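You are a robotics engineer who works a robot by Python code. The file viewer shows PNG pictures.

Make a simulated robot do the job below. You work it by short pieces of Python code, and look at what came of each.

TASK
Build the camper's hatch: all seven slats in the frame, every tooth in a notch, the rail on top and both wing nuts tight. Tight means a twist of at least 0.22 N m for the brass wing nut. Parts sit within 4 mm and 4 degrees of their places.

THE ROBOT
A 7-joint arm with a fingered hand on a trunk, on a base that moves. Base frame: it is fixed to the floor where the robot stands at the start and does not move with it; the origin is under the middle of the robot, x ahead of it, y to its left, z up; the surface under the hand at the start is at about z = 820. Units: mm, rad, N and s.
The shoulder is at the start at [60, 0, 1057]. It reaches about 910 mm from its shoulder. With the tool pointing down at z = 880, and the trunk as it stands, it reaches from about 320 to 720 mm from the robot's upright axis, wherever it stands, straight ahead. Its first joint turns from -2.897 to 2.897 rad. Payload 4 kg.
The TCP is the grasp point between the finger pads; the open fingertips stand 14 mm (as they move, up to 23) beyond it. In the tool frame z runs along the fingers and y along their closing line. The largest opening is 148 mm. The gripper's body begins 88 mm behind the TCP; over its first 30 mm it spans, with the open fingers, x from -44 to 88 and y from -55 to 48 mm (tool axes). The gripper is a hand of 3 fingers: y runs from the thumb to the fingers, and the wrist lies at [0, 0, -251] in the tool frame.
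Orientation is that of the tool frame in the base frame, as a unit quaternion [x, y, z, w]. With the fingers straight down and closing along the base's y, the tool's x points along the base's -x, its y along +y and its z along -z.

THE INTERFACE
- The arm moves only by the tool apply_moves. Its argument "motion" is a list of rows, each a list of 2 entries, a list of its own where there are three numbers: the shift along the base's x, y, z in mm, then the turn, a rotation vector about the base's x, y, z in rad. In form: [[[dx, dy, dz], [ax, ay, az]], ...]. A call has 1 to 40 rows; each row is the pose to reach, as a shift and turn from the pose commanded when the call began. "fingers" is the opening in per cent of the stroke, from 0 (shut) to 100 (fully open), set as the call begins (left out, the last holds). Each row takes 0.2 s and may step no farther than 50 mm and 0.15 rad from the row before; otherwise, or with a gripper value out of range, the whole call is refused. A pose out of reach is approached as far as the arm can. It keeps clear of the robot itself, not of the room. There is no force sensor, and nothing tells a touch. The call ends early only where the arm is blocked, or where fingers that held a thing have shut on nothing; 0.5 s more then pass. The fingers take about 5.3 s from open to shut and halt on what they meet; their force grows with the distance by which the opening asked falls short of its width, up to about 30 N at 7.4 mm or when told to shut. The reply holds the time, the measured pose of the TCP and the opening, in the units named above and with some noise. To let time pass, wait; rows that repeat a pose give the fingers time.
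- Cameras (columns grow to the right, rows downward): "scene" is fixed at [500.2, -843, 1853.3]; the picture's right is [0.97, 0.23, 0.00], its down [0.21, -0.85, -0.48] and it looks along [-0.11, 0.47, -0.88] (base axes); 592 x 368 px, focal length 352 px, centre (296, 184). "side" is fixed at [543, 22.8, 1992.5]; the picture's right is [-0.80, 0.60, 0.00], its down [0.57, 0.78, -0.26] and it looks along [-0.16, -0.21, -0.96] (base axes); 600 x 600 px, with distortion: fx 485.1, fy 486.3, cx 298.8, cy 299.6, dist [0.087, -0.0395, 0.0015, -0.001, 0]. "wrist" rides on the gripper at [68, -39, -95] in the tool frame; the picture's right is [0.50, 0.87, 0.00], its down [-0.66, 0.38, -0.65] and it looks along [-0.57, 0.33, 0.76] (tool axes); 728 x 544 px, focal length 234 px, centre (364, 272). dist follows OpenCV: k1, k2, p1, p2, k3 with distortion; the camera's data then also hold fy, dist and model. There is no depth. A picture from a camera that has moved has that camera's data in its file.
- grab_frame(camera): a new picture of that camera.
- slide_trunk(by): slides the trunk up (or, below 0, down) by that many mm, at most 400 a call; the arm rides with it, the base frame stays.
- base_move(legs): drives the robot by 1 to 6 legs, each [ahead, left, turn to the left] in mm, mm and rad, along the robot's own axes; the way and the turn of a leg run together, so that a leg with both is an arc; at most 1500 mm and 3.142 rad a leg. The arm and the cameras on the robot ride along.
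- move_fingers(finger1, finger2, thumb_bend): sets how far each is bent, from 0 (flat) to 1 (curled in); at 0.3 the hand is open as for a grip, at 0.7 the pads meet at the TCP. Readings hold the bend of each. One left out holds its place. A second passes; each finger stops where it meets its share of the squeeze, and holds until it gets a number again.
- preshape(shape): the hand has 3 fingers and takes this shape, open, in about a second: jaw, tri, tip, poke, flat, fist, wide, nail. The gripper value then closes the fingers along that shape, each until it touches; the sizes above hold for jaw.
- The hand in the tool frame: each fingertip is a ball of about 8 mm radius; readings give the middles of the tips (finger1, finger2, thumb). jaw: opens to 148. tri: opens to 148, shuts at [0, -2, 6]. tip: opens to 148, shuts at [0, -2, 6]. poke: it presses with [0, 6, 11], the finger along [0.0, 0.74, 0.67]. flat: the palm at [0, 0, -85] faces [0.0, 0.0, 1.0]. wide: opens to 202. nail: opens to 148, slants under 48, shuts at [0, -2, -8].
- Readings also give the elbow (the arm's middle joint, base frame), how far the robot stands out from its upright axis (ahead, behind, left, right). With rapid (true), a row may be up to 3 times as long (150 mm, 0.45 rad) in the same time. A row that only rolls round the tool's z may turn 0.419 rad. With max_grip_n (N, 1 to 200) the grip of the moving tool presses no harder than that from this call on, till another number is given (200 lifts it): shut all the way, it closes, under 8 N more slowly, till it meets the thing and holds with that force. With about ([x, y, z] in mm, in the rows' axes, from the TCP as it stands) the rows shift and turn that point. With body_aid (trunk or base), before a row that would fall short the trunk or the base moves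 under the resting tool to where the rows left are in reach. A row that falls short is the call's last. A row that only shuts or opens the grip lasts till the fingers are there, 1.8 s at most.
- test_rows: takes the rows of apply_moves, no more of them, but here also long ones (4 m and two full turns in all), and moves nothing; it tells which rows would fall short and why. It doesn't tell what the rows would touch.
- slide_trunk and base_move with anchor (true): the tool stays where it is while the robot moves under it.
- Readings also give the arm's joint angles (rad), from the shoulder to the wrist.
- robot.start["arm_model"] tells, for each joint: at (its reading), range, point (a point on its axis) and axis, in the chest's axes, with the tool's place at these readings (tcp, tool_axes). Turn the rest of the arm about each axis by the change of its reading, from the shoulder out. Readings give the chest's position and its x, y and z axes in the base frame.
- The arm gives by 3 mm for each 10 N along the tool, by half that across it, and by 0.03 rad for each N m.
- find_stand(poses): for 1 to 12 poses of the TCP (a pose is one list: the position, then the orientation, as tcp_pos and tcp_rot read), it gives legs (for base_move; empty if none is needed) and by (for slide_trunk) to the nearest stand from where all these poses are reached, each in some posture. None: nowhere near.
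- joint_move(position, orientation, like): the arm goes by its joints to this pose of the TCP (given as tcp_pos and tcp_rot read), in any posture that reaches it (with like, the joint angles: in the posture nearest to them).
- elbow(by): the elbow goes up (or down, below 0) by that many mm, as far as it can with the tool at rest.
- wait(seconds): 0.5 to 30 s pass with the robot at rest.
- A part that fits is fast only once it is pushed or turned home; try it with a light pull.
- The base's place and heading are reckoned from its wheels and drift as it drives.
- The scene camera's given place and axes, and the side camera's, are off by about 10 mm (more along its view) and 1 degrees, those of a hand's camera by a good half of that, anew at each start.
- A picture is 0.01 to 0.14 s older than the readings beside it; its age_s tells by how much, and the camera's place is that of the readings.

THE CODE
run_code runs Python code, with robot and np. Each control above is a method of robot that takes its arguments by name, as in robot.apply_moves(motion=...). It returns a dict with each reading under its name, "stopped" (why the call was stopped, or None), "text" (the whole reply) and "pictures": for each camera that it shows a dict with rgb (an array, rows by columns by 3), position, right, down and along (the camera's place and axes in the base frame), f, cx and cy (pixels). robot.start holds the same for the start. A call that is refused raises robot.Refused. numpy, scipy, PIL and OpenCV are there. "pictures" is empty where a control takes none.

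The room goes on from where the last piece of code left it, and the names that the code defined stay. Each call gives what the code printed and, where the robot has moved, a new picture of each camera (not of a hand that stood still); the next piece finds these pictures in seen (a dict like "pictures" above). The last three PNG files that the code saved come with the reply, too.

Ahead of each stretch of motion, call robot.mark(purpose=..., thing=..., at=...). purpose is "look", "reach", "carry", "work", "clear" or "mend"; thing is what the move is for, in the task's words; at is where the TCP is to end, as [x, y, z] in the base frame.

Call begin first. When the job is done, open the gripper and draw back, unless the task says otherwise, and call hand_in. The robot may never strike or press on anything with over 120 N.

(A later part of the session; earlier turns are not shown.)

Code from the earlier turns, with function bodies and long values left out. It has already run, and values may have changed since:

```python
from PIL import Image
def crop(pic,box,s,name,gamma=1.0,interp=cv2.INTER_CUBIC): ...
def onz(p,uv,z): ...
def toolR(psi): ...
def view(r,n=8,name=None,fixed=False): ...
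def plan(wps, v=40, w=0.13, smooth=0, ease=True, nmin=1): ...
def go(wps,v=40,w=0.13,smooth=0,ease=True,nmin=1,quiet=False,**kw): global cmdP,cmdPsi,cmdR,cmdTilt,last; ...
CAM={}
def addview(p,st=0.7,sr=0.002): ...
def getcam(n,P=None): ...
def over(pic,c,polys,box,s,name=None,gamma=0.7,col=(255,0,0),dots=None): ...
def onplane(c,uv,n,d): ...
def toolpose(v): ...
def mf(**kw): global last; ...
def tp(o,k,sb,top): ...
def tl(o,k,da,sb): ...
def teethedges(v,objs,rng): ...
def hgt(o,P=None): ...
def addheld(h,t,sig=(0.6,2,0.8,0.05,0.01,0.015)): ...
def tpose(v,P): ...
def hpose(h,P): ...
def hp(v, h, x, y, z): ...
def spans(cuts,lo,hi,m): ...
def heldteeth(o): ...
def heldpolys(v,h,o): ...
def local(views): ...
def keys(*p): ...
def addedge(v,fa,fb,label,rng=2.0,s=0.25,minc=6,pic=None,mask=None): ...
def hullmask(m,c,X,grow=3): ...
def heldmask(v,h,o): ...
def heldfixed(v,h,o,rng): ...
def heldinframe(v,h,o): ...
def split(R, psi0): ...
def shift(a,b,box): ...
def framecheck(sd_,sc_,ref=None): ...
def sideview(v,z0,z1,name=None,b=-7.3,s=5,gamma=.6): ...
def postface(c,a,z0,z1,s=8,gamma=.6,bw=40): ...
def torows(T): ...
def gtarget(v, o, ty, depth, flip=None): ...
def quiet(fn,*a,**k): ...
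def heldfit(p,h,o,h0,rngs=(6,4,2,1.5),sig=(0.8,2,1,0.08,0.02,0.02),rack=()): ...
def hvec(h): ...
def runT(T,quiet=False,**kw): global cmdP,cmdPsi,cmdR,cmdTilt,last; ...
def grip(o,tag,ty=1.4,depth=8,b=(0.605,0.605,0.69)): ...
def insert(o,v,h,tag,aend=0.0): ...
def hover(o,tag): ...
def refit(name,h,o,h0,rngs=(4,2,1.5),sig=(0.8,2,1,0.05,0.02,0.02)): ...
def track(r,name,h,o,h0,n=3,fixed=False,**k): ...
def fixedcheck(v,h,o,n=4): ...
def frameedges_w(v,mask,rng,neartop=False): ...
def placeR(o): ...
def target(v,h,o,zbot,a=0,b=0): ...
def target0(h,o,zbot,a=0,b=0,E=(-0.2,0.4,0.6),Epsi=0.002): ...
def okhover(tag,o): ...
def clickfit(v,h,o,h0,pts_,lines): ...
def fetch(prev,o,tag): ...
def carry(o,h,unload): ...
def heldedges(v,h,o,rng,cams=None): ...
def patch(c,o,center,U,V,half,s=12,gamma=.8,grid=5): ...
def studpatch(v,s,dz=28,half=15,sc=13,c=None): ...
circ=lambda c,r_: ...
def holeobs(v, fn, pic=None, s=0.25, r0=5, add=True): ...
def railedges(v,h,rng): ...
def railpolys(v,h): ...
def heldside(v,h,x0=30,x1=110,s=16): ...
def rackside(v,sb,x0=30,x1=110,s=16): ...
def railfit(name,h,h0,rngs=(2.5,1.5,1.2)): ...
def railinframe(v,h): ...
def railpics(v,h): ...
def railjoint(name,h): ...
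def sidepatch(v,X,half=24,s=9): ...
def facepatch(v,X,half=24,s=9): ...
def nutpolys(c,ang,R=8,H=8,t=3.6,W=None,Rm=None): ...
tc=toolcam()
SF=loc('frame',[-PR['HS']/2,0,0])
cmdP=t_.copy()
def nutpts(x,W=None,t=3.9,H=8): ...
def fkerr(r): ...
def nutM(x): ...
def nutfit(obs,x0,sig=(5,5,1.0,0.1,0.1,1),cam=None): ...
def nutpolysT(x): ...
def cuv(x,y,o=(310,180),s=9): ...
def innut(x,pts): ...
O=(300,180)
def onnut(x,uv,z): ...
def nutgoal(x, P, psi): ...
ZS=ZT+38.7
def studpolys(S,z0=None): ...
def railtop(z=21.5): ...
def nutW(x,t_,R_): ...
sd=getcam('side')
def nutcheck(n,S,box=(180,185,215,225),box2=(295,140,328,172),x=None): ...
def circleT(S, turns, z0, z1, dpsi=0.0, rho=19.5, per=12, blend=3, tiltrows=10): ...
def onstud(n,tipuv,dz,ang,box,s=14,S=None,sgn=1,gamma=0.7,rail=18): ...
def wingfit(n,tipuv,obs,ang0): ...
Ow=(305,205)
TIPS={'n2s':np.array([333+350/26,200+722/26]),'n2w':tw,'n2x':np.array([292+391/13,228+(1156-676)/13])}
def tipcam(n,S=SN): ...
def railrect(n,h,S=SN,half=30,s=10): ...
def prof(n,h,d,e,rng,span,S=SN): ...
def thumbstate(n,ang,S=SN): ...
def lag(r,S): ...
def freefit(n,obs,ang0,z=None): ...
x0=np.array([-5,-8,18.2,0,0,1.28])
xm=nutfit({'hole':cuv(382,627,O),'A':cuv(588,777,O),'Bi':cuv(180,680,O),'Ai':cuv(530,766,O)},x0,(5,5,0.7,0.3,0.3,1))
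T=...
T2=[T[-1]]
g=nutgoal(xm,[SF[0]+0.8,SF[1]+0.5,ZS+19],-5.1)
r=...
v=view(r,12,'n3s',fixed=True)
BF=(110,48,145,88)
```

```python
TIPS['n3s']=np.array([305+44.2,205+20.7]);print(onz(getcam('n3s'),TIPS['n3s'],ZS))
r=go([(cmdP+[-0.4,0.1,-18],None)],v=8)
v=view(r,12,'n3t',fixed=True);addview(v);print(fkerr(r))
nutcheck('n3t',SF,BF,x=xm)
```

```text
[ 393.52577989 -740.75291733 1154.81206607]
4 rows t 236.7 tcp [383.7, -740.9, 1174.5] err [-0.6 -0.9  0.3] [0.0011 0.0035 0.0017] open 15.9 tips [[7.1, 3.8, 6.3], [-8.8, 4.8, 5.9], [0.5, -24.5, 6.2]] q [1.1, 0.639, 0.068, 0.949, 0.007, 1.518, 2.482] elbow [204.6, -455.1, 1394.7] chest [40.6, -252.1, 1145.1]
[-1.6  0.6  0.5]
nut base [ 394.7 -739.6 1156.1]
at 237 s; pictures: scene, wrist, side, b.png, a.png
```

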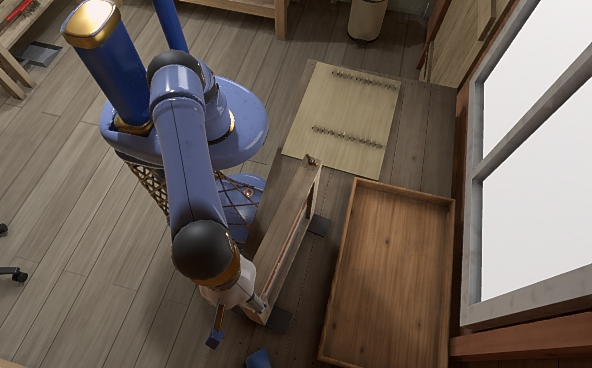

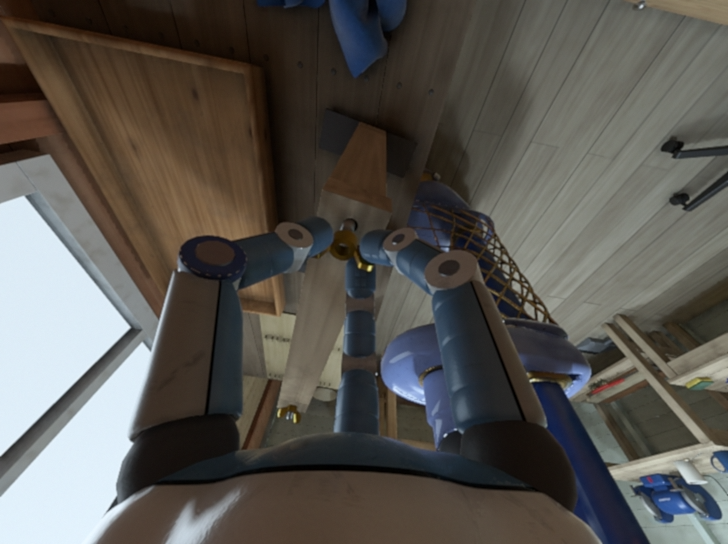

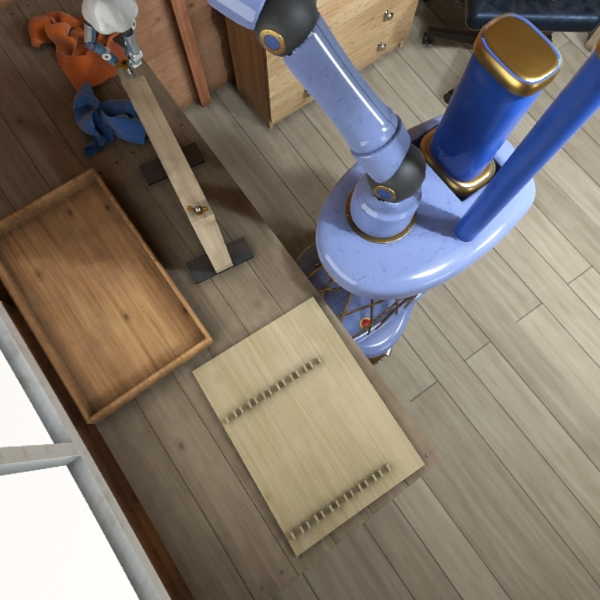

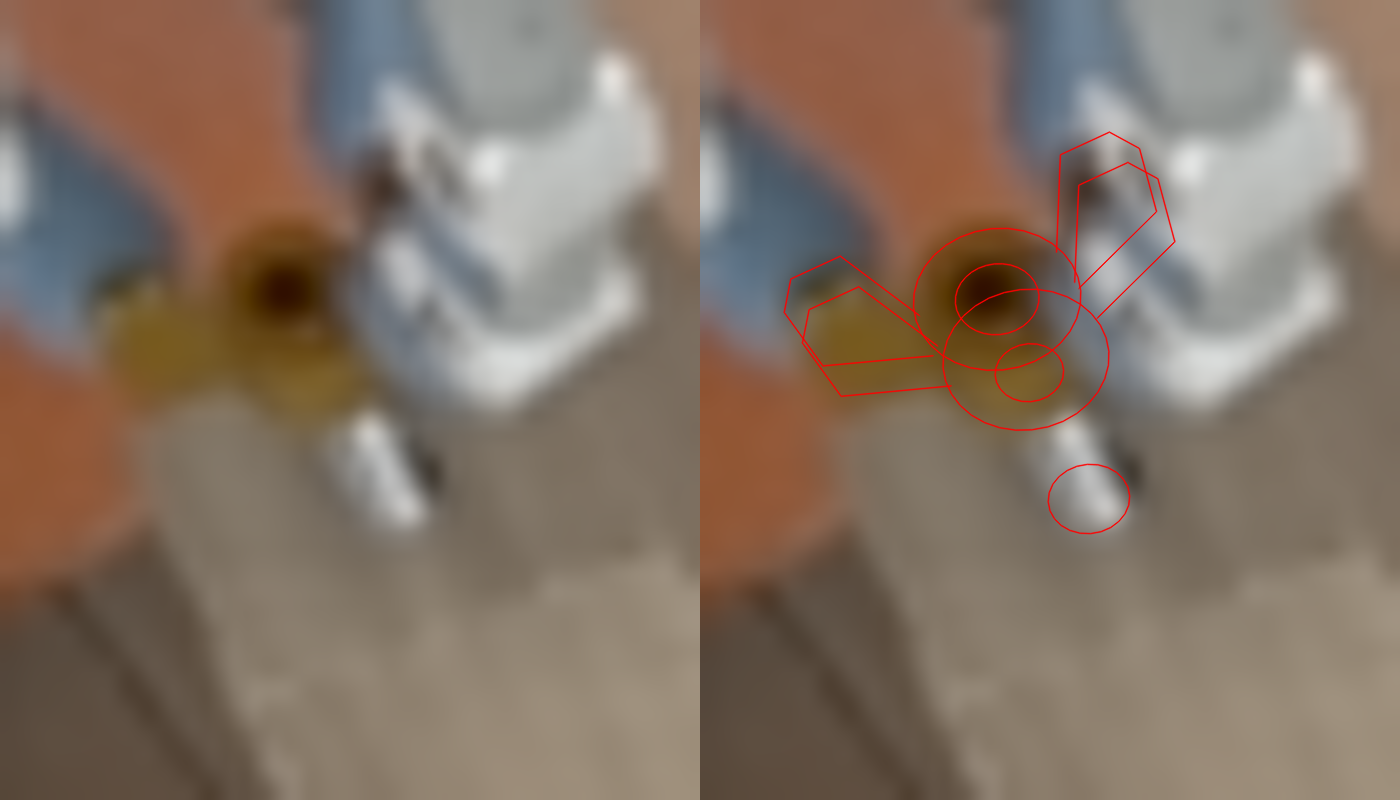

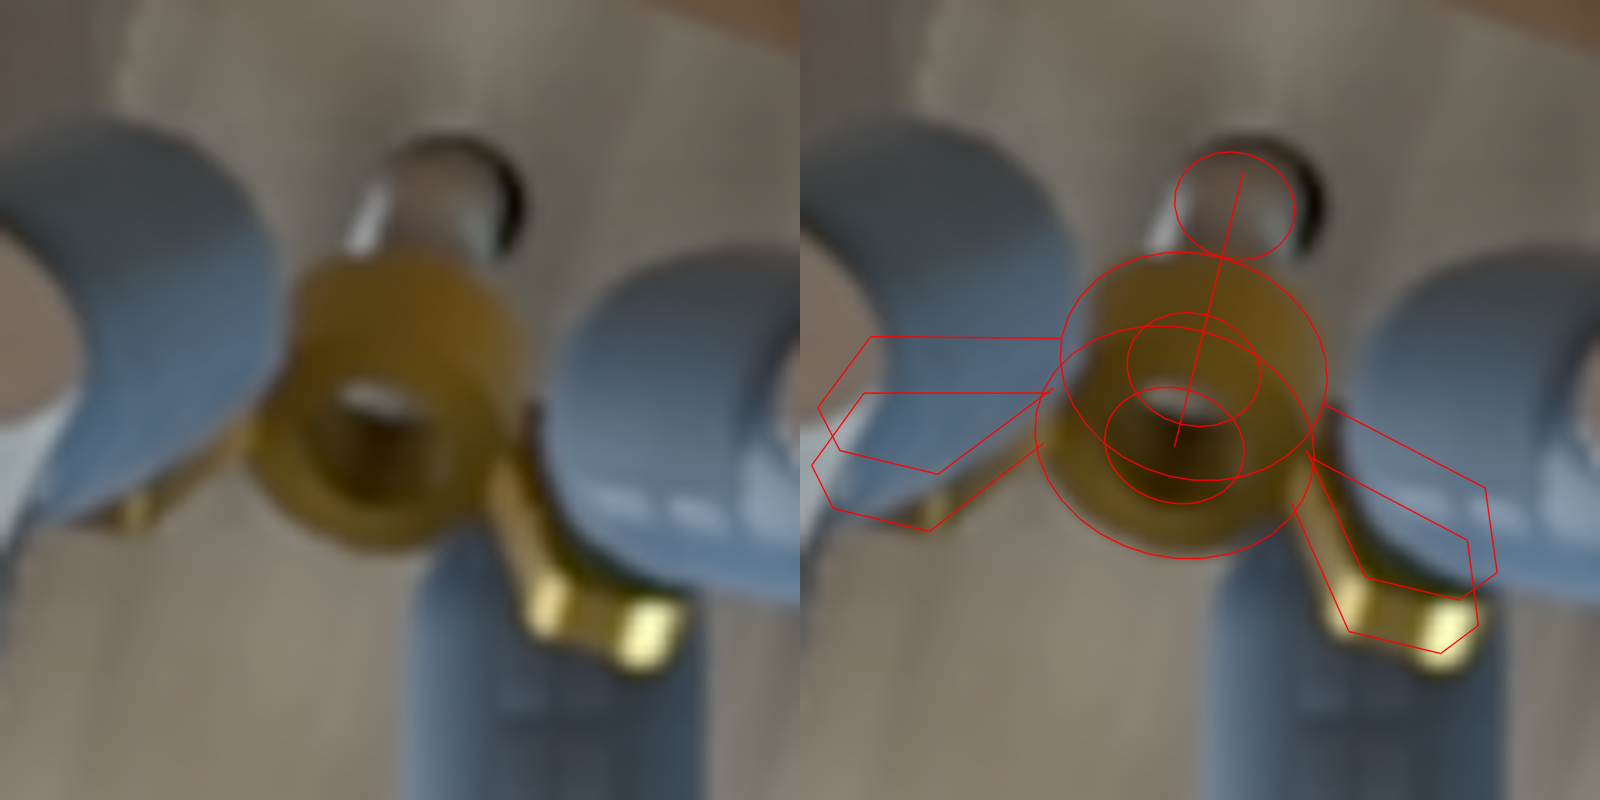

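```python
r=go([(cmdP+[0.1,-0.1,-9.5],None)],v=3.2,ease=False)
v=view(r,12,'n3u',fixed=True);addview(v);print(fkerr(r))
nutcheck('n3u',SF,BF,x=xm)
```

```text
3 rows t 237.6 tcp [383.8, -739.9, 1165.9] err [-0.6  0.2  1.2] [0.0011 0.0035 0.0017] open 15.9 tips [[7.1, 3.8, 6.3], [-8.8, 4.8, 5.9], [0.5, -24.5, 6.2]] q [1.1, 0.637, 0.066, 0.981, 0.009, 1.487, 2.48] elbow [208.0, -456.1, 1392.5] chest [40.5, -252.0, 1145.1]
[-1.5  0.4  0.8]
nut base [ 394.8 -738.6 1147.5]
at 238 s; pictures: scene, wrist, side, b.png, a.png
```

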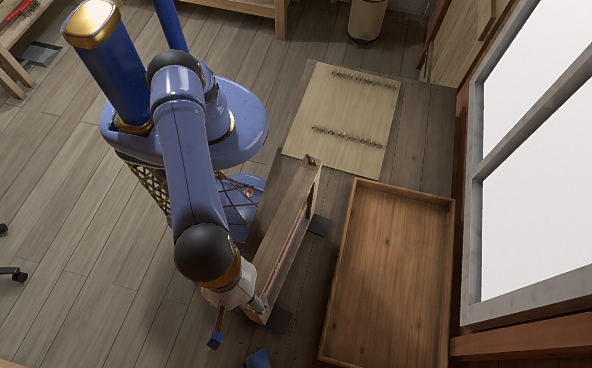

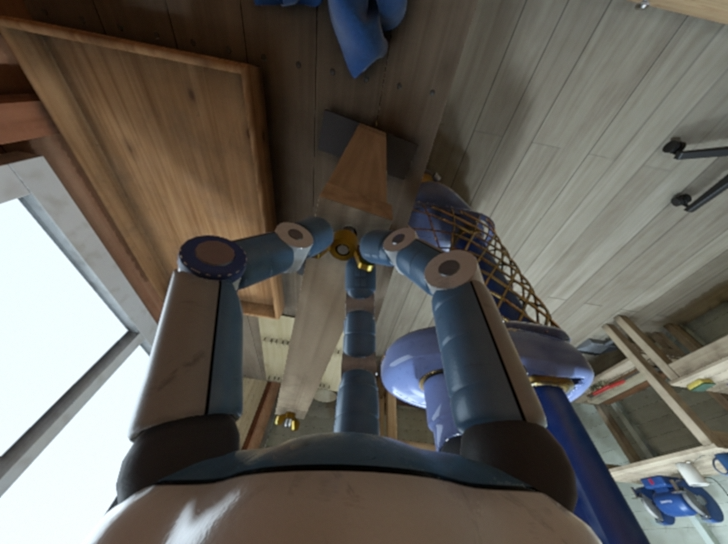

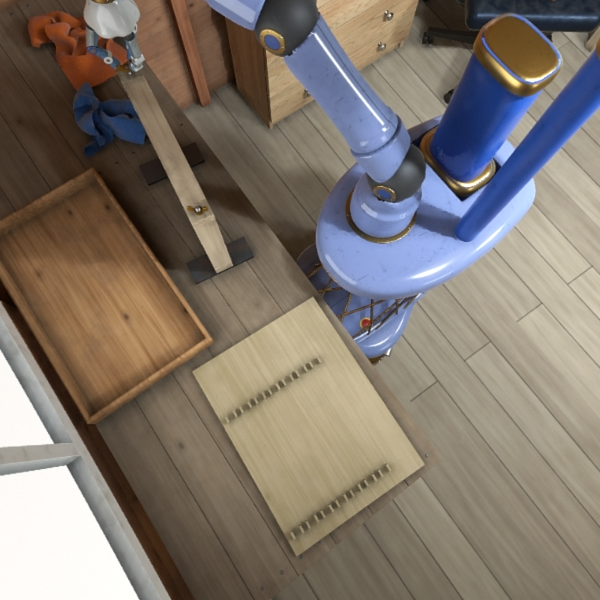

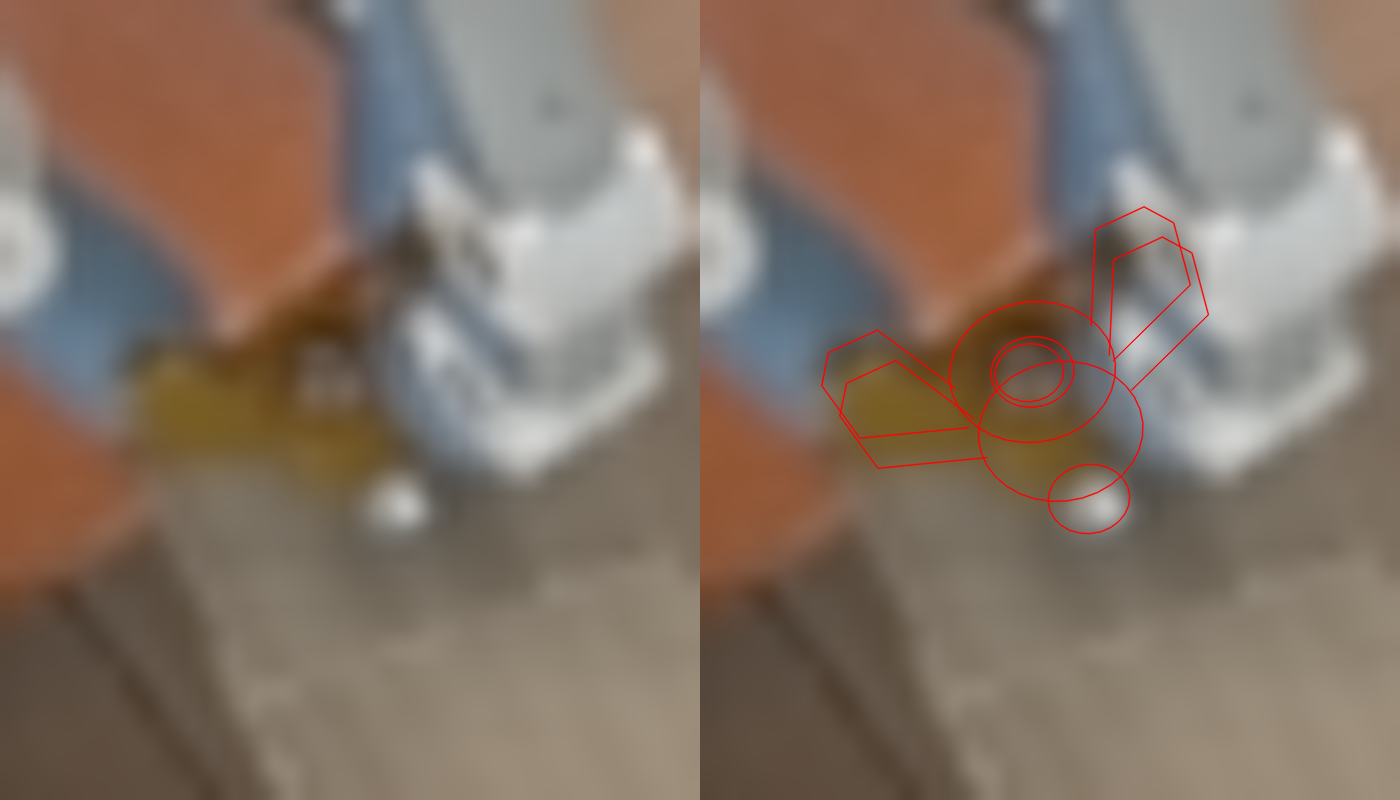

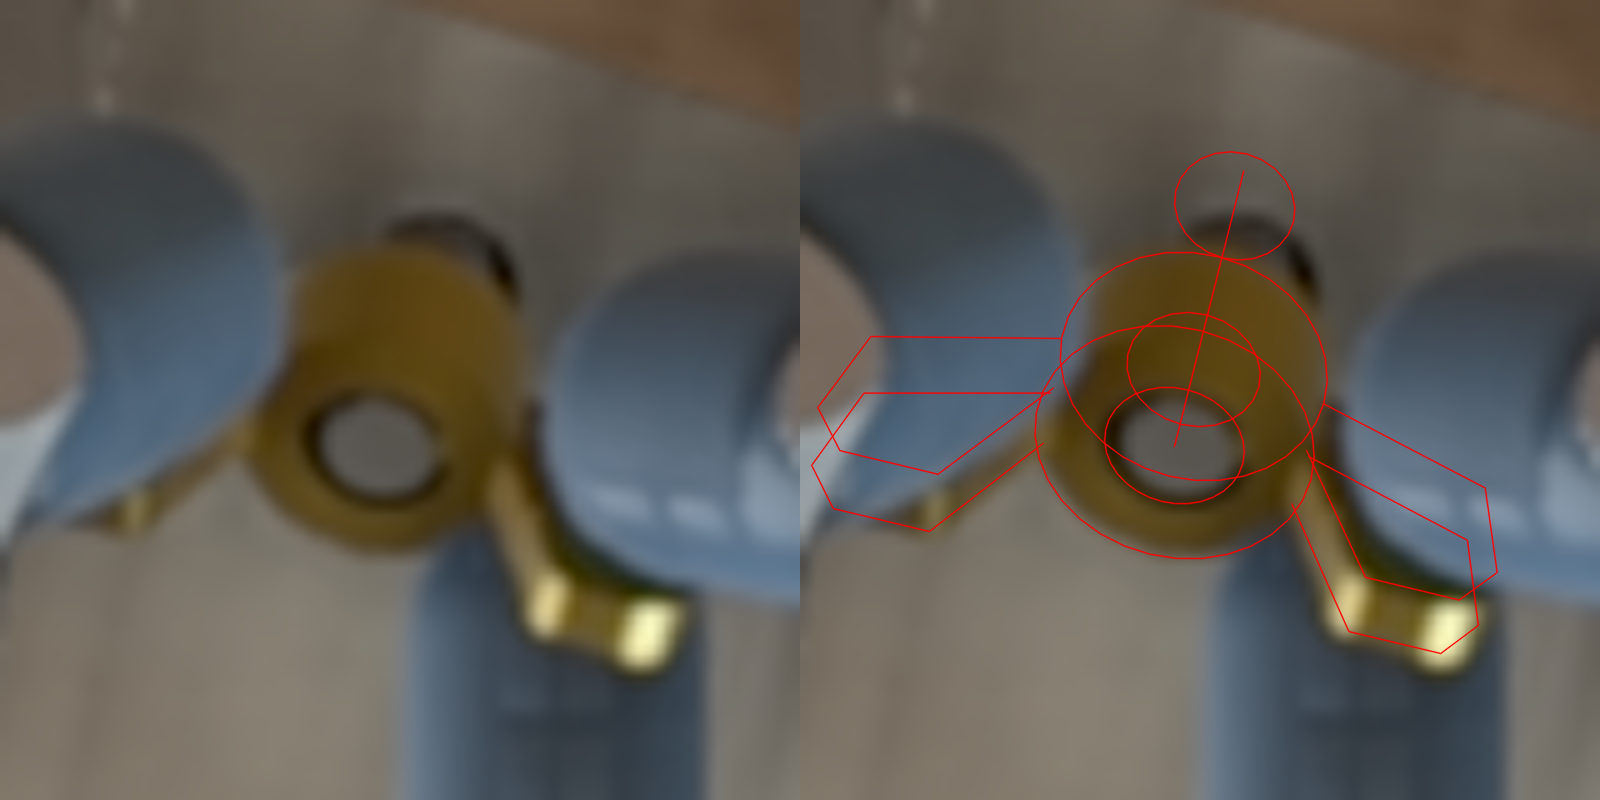

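```python
robot.mark(purpose='work',thing='wing nut',at=cmdP.round(1).tolist())
r=mf(finger1=0.545,finger2=0.545,thumb_bend=0.55)
v=view(r,12,'n3w',fixed=True);addview(v);print(fkerr(r))
crop(v,(305,205,385,285),12,'a.png',0.6)
```

```text
t 238.9 tcp [383.8, -739.9, 1166.1] err [-0.6  0.2  1.4] [0.0006 0.0007 0.0017] open 33.9 bend [0.64, 0.63, 0.55] tips [[18.6, 9.5, 4.5], [-19.1, 10.6, 5.2], [-0.4, -36.6, 5.9]] 
[-1.7  0.8  0.2]
at 239 s; pictures: scene, wrist, side, a.png
```

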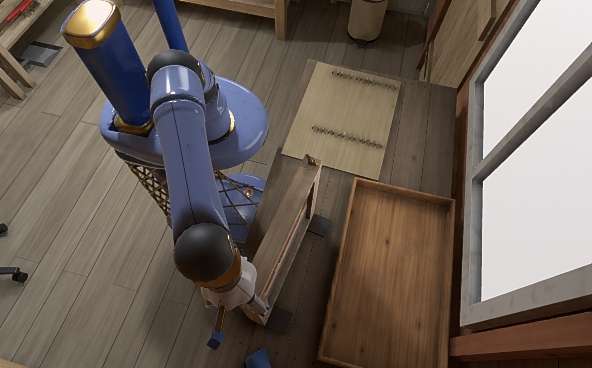

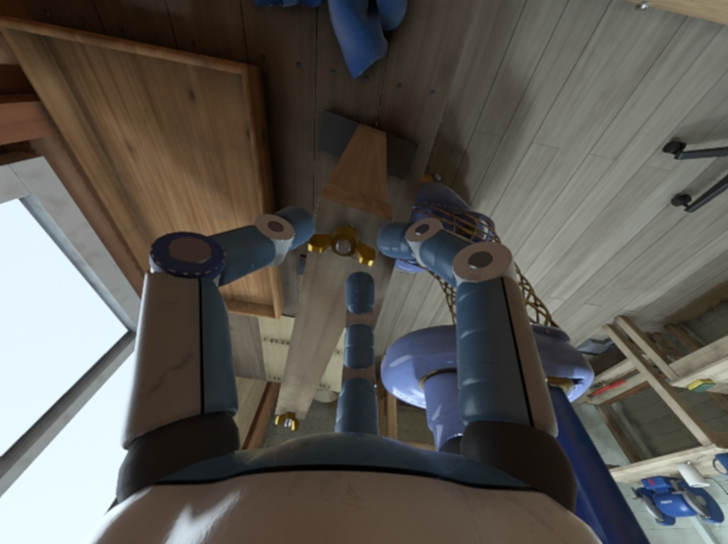

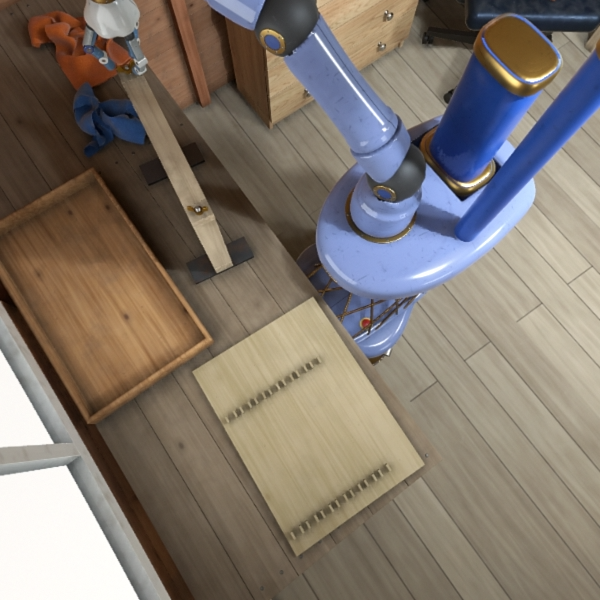

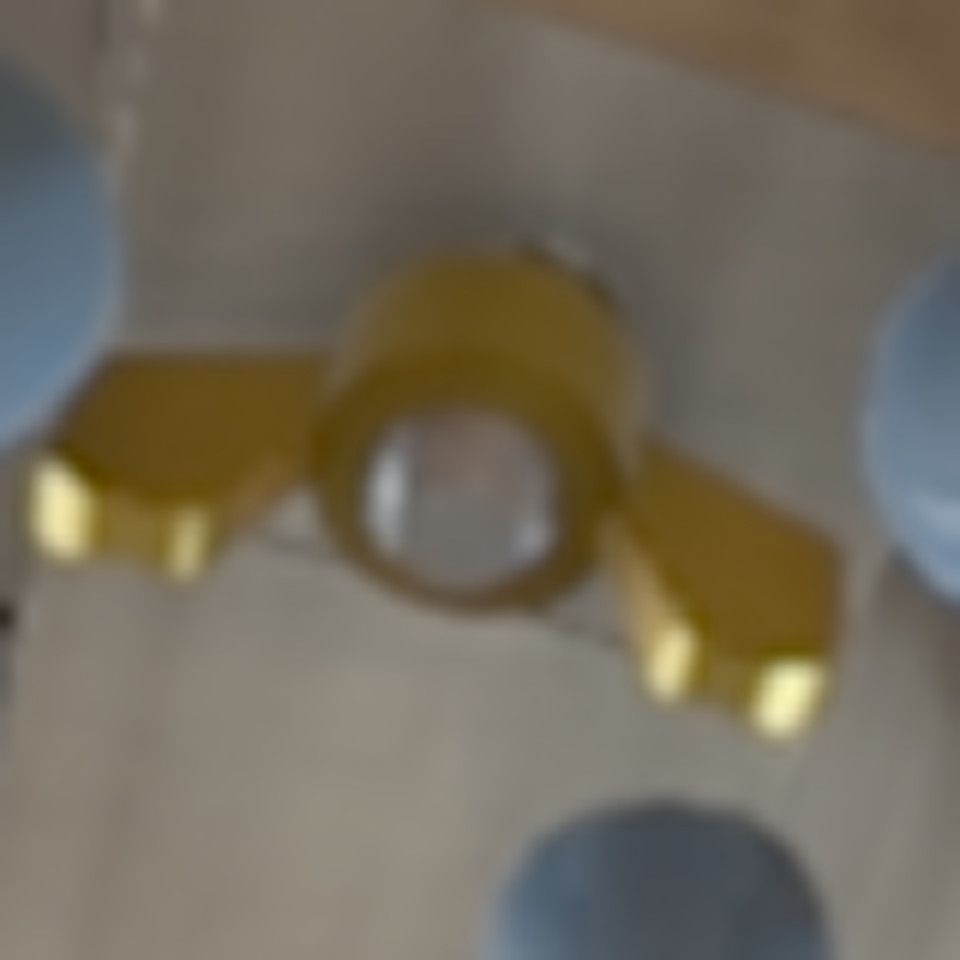

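```python
TIPS['n3w']=cuv(454,536,Ow,12)
a3=wingfit('n3w',TIPS['n3w'],{'hole':cuv(466,480,Ow,12),'A':cuv(722,681,Ow,12),'B':cuv(128,529,Ow,12)},3.1)
thumbstate('n3w',a3[1],SF)
TB=np.array([0,-36.2,6]);SFc=np.array([395.5,-739.0])
T=circleT(SFc,3.2,1156.3,1152.5,dpsi=1.0,rho=19.0)
print(len(T),robot.test_rows(motion=torows(T))['text'])
robot.mark(purpose='work',thing='wing nut',at=T[-1][:3].round(1).tolist())
r=runT(T,max_grip_n=30);lag(r,SFc)
v=view(r,12,'n3x',fixed=True);addview(v);print(fkerr(r),r['chest axes'])
crop(v,(260,170,380,290),9,'a.png',0.7)
```

```text
n3w base below tip 12.49 ang 173.2 [ 0.07  0.34  0.82  0.09  0.51 -0.1 ]
n3w thumb in nut frame [-25.1  12.4   7.6] tcp by picture minus cmd [-0.3 -1.1  1.4]
start ball [ 418.3 -753.8 1160.8] r 27.2 a -33.0 end a -1185.0
40 every row is in reach
fingertips at the last pose, as now bent (base frame): [[362.0, -799.0, 1155.0], [340.0, -769.0, 1155.0], [390.0, -758.0, 1154.0]]
40 rows t 247.5 tcp [361.1, -778.2, 1159.4] err [ 0.2 -0.   0.9] [ 0.0035 -0.0018 -0.0065] open 48.4 tips [[32.8, 18.8, 6.0], [-31.9, 17.8, 5.9], [-0.4, -36.6, 5.9]] q [1.185, 0.799, 0.195, 0.724, -0.136, 1.63, 1.477] chest [42.1, -252.9, 1146.7]
t 247.5 a -105.0 arm lag 1.0 rad -0.2 z 1.0 | thumb lag -0.0 rad -0.6 z 0.1 | rot [ 0.0035 -0.0018 -0.0065]
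[ 1.2 -0.   1.1] [[1.0, -0.0013, -0.0003], [0.0013, 1.0, 0.0002], [0.0003, -0.0002, 1.0]]
at 248 s; pictures: scene, wrist, side, a.png
```

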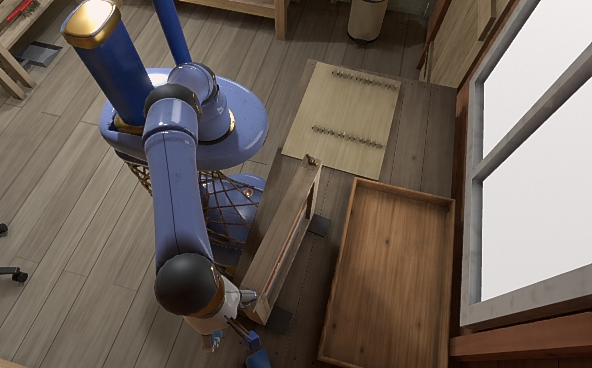

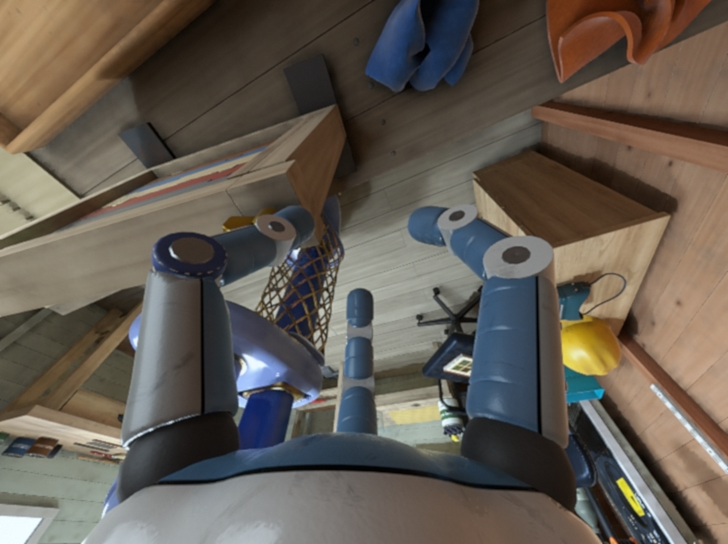

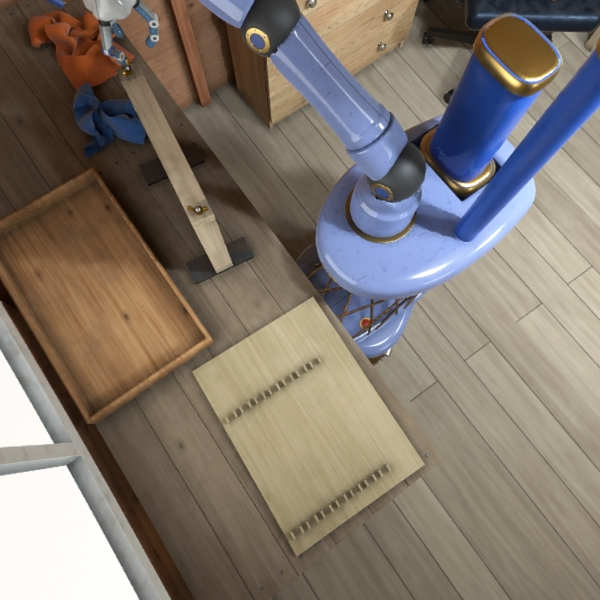

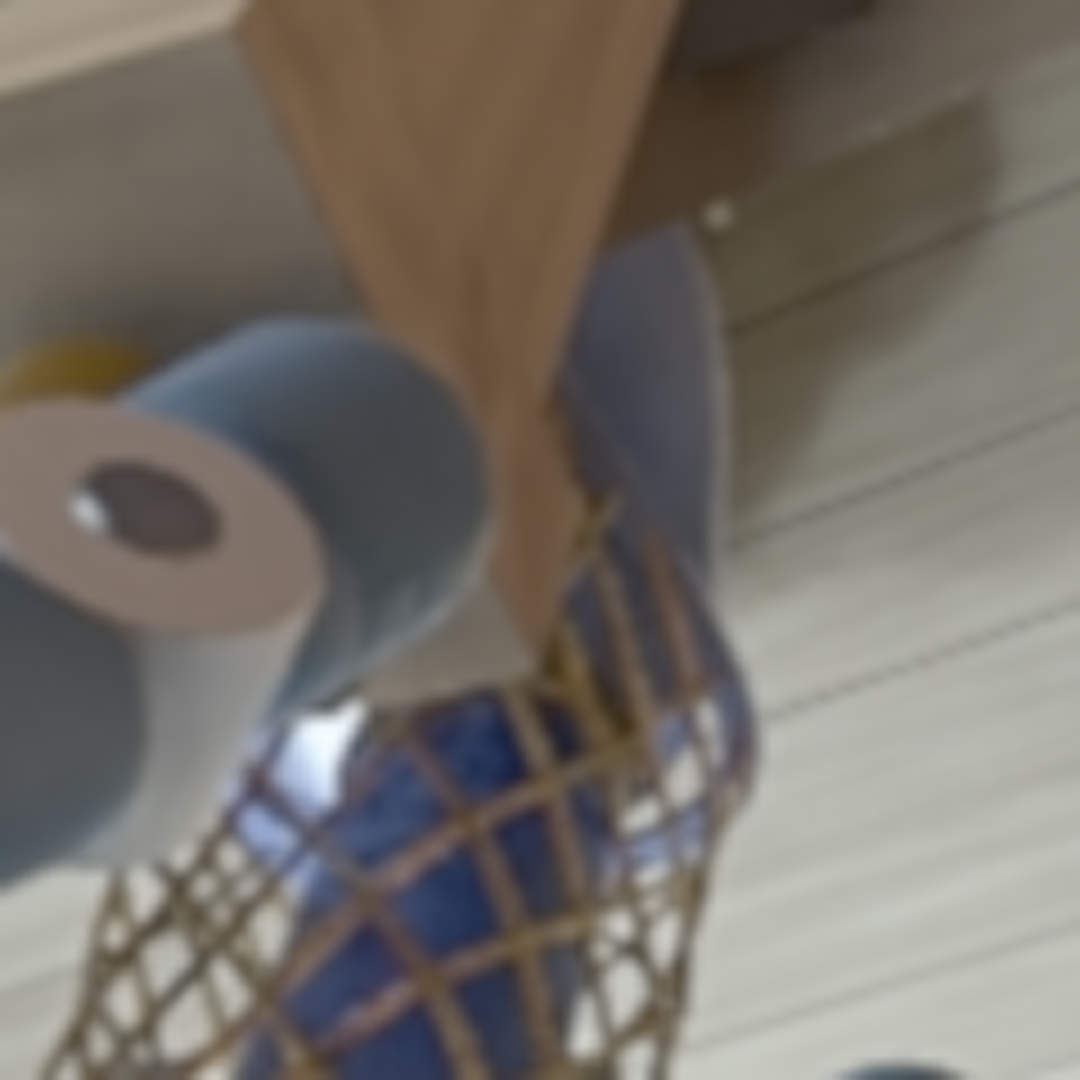

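```python
B2=(114,56,142,86)
ims=[over(CAM['n3w']['SD'],sd,nutpolys(np.r_[SF[:2],ZS-12.5],a3[1],t=3.9),B2,20),over(v['SD'],sd,[],B2,20),over(v['SD'],sd,nutpolys(np.r_[SF[:2],ZS-16.1],np.radians(-136),t=3.9),B2,20)]
Image.fromarray(np.hstack(ims)).save('a.png')
over(v,getcam('n3x'),nutpolys(np.r_[SF[:2],ZS-16.1],np.radians(-136),t=3.9)+railtop(20.7),(205,160,335,270),9,'b.png')
```

```text
at 248 s; pictures: a.png, b.png
```

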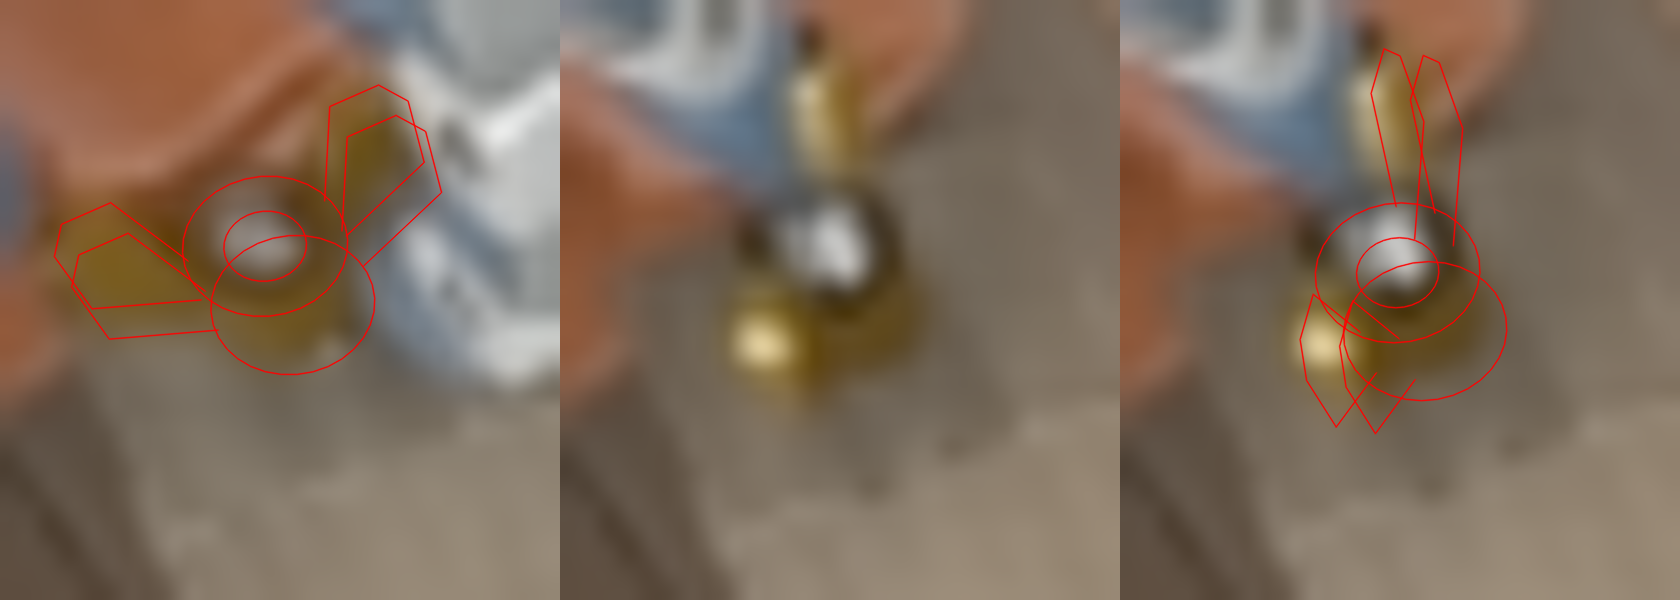

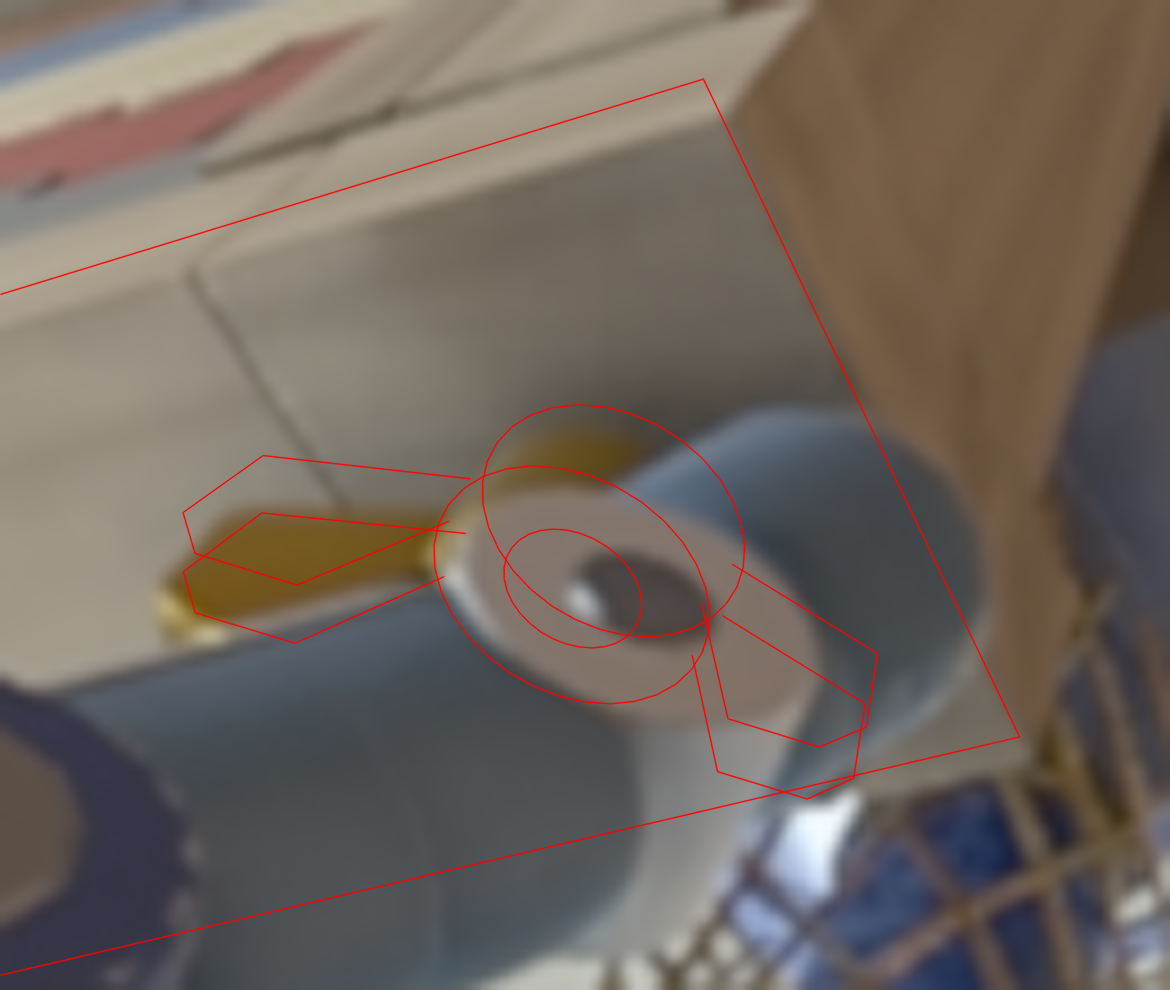

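```python
T=circleT(SFc,0.58,1152.5,1152.0,rho=19.0)
robot.mark(purpose='work',thing='wing nut',at=T[-1][:3].round(1).tolist())
r=runT(T);lag(r,SFc)
v=view(r,12,'n3y',fixed=True);addview(v);print(fkerr(r),r['chest axes'])
crop(v,(280,190,370,280),12,'a.png',0.6)
```

```text
start ball [ 390.6 -757.3 1152.5] r 19.0 a -105.0 end a -314.0
8 rows t 249.7 tcp [378.1, -744.2, 1160.7] err [-1.   1.9  2.7] [0.0054 0.0017 0.0025] open 44.4 tips [[32.8, 18.8, 6.0], [-31.9, 17.8, 5.9], [-0.9, -30.9, 7.8]] q [1.175, 0.695, 0.244, 0.916, -0.154, 1.55, 1.543] chest [41.4, -252.0, 1146.8]
t 249.7 a 46.0 arm lag 1.8 rad 0.6 z 2.5 | thumb lag 1.9 rad -5.0 z -1.8 | rot [0.0054 0.0017 0.0025]
[-1.5  1.4  2.3] [[1.0, -0.0011, 0.0001], [0.0011, 1.0, -0.0003], [-0.0001, 0.0003, 1.0]]
at 250 s; pictures: scene, wrist, side, a.png
```

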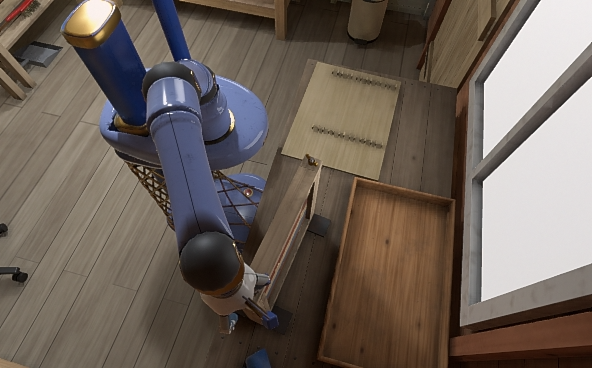

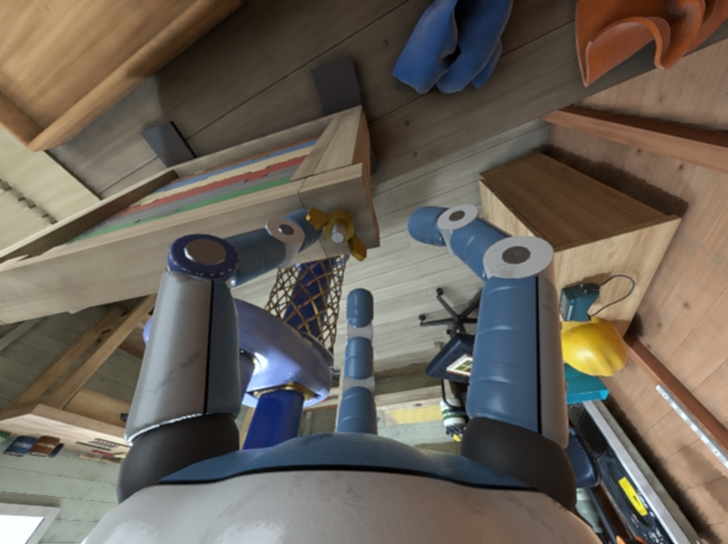

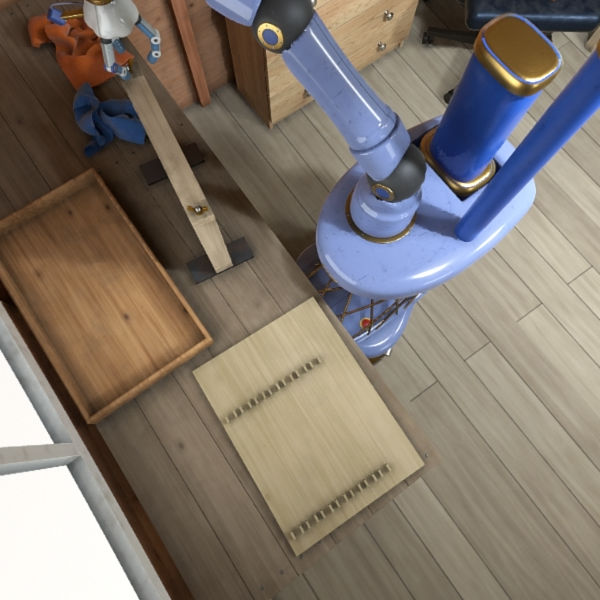

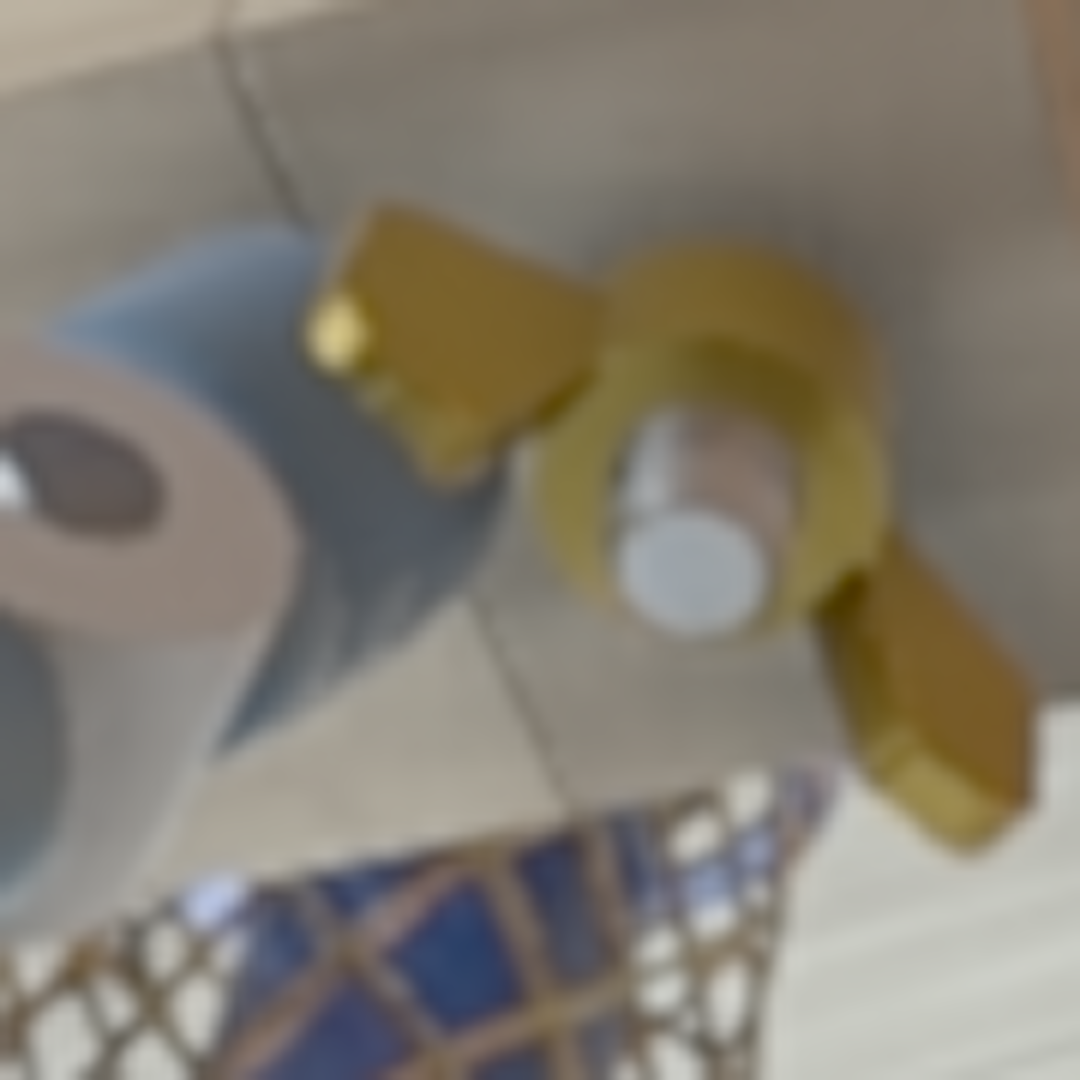

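```python
O3=(280,190);TIPS['n3y']=cuv(691,573,O3,12)
b3=wingfit('n3y',TIPS['n3y'],{'hole':cuv(710,490,O3,12),'A':cuv(415,422,O3,12),'B':cuv(935,792,O3,12)},0.3)
Image.fromarray(onstud('n3y',TIPS['n3y'],*b3,(300,200,370,267),12)).save('a.png')
Image.fromarray(np.hstack([railrect(n,18,SF) for n in ('n3s','n3w','n3y')])).save('b.png')
thumbstate('n3y',b3[1],SF)
crop(v,(270,130,390,220),10,'c.png',0.7)
```

```text
n3y base below tip 14.95 ang 23.7 [-0.28 -0.06 -0.89 -0.57  0.    0.24]
n3y tip [ 393.4 -738.  1154.8]
n3y thumb in nut frame [13.7  7.6 -1.9] tcp by picture minus cmd [0.6 0.6 2.7]
at 250 s; pictures: a.png, b.png, c.png
```

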